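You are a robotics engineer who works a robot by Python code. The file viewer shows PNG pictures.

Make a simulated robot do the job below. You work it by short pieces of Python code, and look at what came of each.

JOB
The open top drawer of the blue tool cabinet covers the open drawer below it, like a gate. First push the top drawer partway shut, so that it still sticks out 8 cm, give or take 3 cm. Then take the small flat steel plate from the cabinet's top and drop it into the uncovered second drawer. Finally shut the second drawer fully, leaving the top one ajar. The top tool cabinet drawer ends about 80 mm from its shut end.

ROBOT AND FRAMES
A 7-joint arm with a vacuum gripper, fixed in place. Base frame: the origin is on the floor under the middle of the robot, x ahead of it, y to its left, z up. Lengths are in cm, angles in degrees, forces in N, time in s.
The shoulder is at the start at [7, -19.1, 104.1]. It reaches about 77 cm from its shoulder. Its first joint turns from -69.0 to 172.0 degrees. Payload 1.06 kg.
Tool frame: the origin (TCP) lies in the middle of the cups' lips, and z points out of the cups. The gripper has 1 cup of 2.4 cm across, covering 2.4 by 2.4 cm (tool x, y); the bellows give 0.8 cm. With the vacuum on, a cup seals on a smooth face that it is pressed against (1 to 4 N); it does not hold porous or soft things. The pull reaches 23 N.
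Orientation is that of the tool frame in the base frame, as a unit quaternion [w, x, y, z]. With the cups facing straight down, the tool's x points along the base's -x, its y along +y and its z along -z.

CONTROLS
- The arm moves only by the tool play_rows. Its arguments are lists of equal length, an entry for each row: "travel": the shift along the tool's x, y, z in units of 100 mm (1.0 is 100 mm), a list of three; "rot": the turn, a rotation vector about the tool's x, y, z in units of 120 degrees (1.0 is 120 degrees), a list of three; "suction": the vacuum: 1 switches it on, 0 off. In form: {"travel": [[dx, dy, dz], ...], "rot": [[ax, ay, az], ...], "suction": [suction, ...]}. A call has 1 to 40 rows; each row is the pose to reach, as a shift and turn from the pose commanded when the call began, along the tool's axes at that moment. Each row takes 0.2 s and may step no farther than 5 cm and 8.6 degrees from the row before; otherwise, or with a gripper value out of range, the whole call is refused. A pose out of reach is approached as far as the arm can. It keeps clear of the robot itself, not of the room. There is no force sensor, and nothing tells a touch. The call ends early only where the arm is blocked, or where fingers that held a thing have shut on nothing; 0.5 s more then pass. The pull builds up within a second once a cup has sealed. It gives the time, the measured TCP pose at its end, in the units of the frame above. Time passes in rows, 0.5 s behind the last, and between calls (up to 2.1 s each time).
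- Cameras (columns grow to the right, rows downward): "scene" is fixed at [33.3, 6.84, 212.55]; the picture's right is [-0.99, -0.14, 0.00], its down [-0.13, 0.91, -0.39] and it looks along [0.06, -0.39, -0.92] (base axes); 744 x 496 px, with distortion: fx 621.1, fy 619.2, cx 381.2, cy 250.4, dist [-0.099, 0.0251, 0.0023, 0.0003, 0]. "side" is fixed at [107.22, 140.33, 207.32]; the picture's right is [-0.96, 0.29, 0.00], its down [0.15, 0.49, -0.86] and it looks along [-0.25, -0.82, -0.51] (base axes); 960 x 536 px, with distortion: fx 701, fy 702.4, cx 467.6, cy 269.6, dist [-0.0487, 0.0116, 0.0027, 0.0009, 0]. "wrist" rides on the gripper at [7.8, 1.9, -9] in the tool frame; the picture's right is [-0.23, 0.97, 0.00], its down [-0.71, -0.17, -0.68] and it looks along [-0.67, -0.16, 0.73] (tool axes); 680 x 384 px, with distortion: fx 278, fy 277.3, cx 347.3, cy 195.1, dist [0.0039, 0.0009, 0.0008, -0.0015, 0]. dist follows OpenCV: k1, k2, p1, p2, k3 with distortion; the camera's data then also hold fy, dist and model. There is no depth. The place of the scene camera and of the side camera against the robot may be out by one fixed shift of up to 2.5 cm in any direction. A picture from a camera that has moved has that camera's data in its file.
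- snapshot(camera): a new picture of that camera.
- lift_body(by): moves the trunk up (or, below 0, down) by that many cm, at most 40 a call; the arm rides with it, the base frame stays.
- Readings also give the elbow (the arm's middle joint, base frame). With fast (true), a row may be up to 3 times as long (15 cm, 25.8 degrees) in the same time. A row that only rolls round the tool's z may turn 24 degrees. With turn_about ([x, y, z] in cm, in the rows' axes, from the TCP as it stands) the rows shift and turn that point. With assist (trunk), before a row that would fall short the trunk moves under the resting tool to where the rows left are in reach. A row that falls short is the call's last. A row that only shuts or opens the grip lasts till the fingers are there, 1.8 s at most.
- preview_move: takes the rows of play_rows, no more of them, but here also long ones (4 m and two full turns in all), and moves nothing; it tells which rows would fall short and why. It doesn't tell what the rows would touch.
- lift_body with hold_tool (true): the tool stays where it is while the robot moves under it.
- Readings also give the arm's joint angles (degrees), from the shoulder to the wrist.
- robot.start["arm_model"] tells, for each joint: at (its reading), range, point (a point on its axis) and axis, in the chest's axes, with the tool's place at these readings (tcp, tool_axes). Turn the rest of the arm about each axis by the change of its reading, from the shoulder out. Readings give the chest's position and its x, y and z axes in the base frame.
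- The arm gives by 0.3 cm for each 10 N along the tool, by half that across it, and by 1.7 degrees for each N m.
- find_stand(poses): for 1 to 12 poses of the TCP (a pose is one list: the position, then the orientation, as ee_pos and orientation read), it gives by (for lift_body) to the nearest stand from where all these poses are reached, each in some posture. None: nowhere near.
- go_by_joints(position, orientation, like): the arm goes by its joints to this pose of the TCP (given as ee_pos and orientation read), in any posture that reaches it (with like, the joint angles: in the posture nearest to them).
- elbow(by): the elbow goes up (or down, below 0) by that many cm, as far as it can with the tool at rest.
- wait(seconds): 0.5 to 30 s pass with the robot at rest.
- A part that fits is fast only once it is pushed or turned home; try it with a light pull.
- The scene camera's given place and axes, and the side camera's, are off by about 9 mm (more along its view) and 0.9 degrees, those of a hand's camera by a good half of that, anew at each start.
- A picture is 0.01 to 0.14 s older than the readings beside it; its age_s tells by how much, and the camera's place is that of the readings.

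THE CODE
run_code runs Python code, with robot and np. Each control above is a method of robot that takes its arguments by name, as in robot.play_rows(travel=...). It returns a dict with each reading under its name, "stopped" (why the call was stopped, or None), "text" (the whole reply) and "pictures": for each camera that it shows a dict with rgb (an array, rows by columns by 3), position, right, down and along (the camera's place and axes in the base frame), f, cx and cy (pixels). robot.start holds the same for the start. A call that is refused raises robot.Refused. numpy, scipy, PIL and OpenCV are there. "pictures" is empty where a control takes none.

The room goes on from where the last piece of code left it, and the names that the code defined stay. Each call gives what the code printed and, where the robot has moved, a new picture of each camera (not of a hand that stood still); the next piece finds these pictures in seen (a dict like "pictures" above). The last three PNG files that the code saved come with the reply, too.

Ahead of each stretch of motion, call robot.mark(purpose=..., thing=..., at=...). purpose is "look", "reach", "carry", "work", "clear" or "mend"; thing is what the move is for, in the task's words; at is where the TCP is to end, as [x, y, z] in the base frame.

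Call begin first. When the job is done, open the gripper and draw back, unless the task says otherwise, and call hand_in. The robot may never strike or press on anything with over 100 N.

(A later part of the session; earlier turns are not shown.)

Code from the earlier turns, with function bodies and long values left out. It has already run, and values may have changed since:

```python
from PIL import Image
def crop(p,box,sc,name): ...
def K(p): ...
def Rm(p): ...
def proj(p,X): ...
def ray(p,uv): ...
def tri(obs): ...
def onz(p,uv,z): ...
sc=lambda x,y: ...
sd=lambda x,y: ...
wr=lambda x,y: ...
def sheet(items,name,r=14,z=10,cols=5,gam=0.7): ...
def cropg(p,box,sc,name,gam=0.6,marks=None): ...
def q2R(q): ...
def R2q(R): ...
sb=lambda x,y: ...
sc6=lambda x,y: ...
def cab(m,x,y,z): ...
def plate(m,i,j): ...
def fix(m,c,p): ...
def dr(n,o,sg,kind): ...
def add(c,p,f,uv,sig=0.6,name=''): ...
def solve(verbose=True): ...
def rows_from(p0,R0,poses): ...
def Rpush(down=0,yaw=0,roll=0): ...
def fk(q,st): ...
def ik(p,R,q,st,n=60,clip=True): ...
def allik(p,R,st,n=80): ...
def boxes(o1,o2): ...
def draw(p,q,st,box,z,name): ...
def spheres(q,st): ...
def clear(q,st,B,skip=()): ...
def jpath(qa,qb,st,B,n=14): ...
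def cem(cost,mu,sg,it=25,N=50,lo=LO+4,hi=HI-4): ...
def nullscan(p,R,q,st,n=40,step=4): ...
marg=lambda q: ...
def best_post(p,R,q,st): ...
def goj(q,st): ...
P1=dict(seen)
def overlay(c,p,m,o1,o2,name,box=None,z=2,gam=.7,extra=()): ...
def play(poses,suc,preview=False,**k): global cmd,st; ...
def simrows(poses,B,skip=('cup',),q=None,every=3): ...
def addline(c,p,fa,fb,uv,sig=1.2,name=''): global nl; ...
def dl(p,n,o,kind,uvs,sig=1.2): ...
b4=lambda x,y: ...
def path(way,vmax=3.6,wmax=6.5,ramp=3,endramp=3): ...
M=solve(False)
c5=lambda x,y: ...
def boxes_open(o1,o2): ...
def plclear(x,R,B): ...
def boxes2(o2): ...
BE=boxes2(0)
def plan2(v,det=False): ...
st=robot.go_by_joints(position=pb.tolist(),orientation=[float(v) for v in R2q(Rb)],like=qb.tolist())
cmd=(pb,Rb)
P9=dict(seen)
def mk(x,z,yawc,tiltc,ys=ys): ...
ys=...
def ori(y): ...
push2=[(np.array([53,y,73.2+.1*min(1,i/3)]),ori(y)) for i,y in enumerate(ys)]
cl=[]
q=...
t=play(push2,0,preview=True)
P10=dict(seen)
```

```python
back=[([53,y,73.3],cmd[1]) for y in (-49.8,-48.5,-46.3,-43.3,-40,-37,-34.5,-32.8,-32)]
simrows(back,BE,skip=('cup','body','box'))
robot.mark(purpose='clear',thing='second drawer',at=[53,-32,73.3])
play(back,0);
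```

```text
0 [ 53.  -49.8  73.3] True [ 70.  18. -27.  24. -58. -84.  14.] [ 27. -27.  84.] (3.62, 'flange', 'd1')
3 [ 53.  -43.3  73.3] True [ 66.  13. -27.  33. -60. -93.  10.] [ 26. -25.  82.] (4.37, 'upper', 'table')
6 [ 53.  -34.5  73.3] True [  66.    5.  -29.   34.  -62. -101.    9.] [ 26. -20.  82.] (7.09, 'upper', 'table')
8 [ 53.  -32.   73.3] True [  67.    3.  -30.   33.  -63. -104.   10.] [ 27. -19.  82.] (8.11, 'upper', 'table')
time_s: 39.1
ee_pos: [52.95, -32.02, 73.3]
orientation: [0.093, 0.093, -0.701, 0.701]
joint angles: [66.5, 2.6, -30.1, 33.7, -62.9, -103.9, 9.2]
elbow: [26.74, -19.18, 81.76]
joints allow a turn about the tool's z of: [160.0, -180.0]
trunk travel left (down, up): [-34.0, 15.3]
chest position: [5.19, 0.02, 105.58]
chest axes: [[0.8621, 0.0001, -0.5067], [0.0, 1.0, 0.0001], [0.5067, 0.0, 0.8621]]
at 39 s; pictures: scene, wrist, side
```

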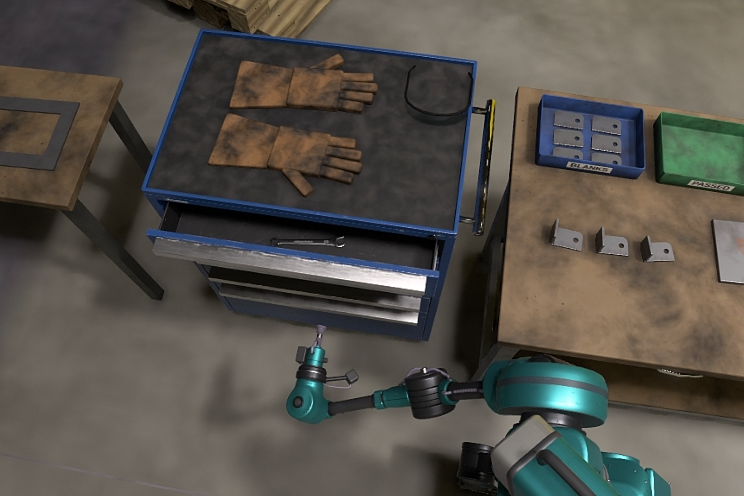

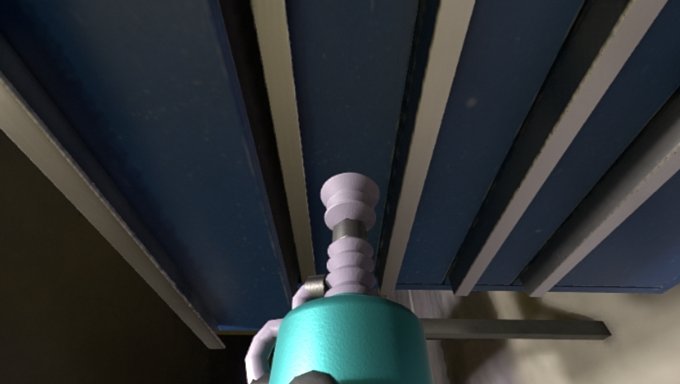

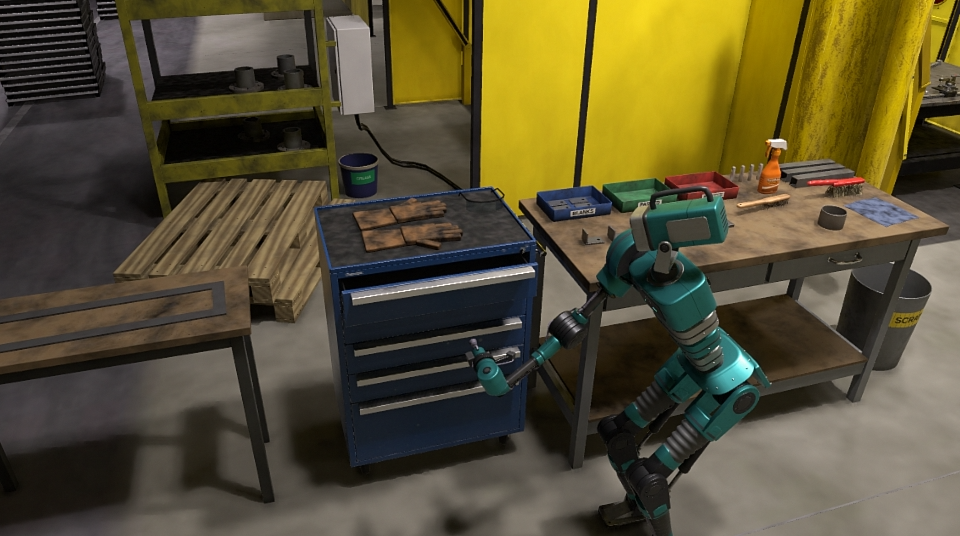

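```python
PF=dict(seen)
overlay('wrist',PF['wrist'],M,8.75,0,'a.png',gam=.5)
overlay('side',PF['side'],M,8.75,0,'b.png',(310,180,560,470),4)
a=P1['scene']['rgb'].astype(float);b=PF['scene']['rgb'].astype(float)
Image.fromarray(np.clip(np.abs(a-b*np.median(a/(b+1e-3)))*3,0,255).astype(np.uint8)).save('c.png')
```

```text
at 39 s; pictures: a.png, b.png, c.png
```

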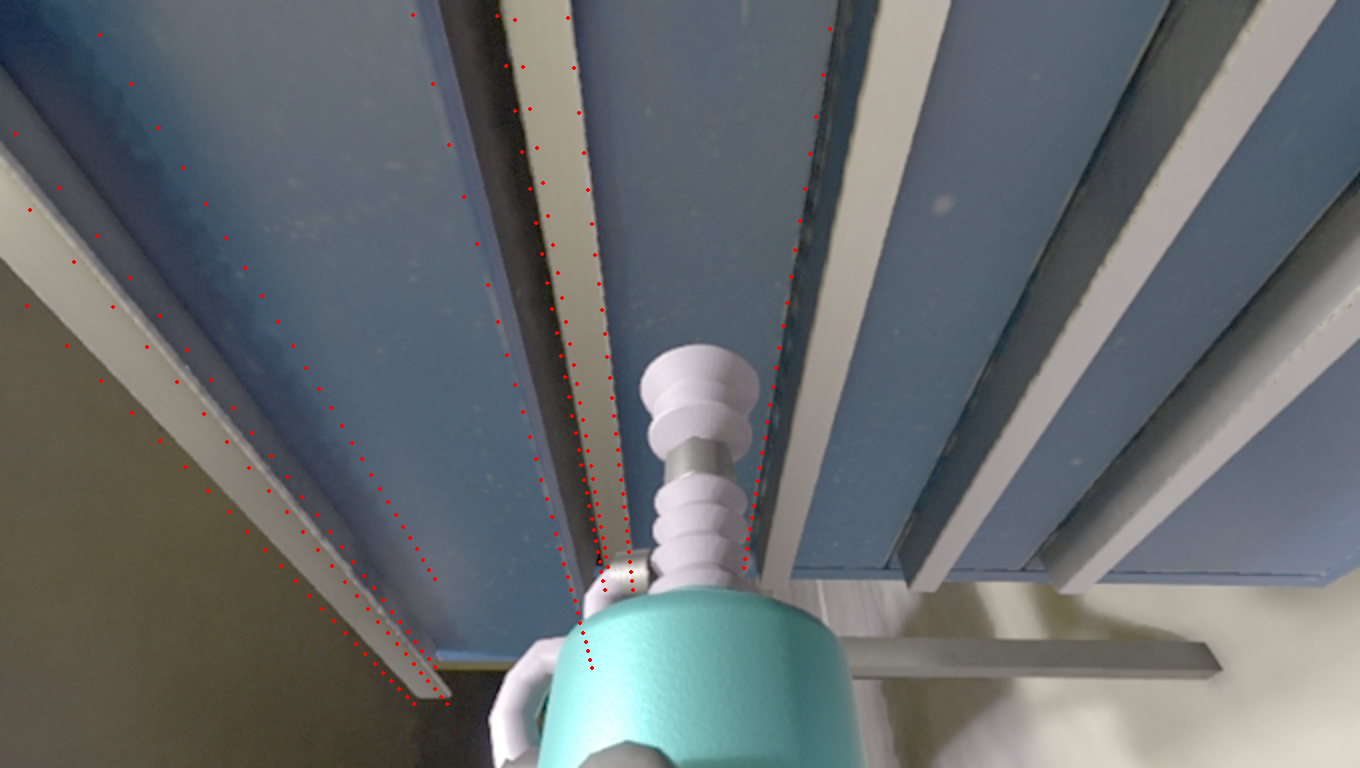

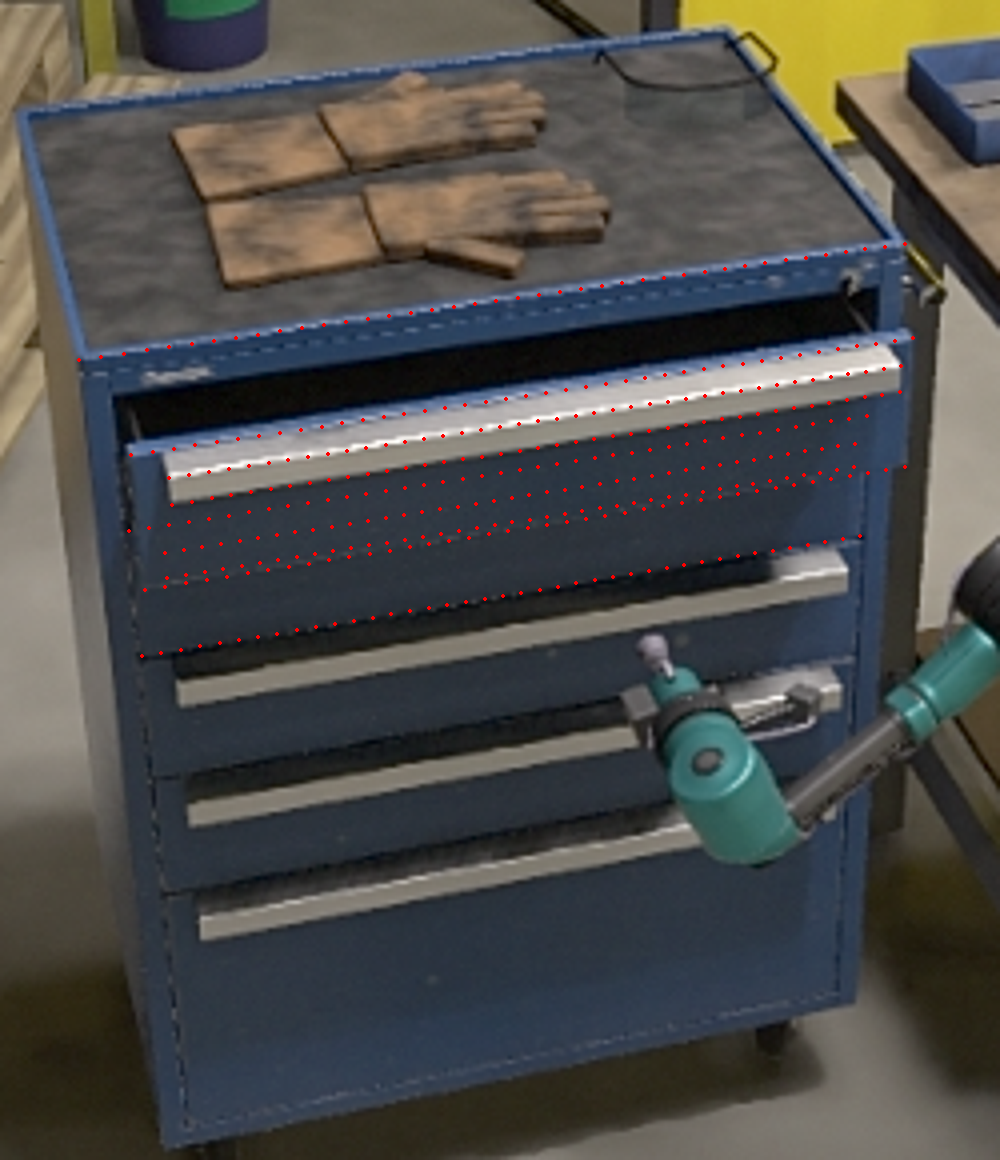

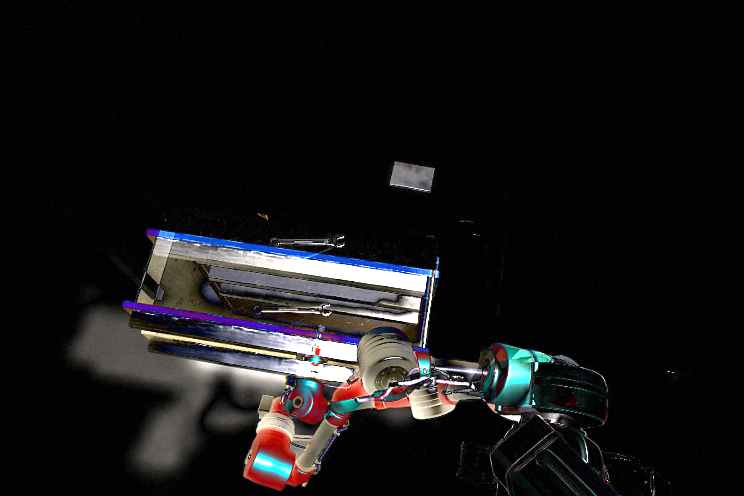

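Request:
hand_in()

```text
Handed in.
```

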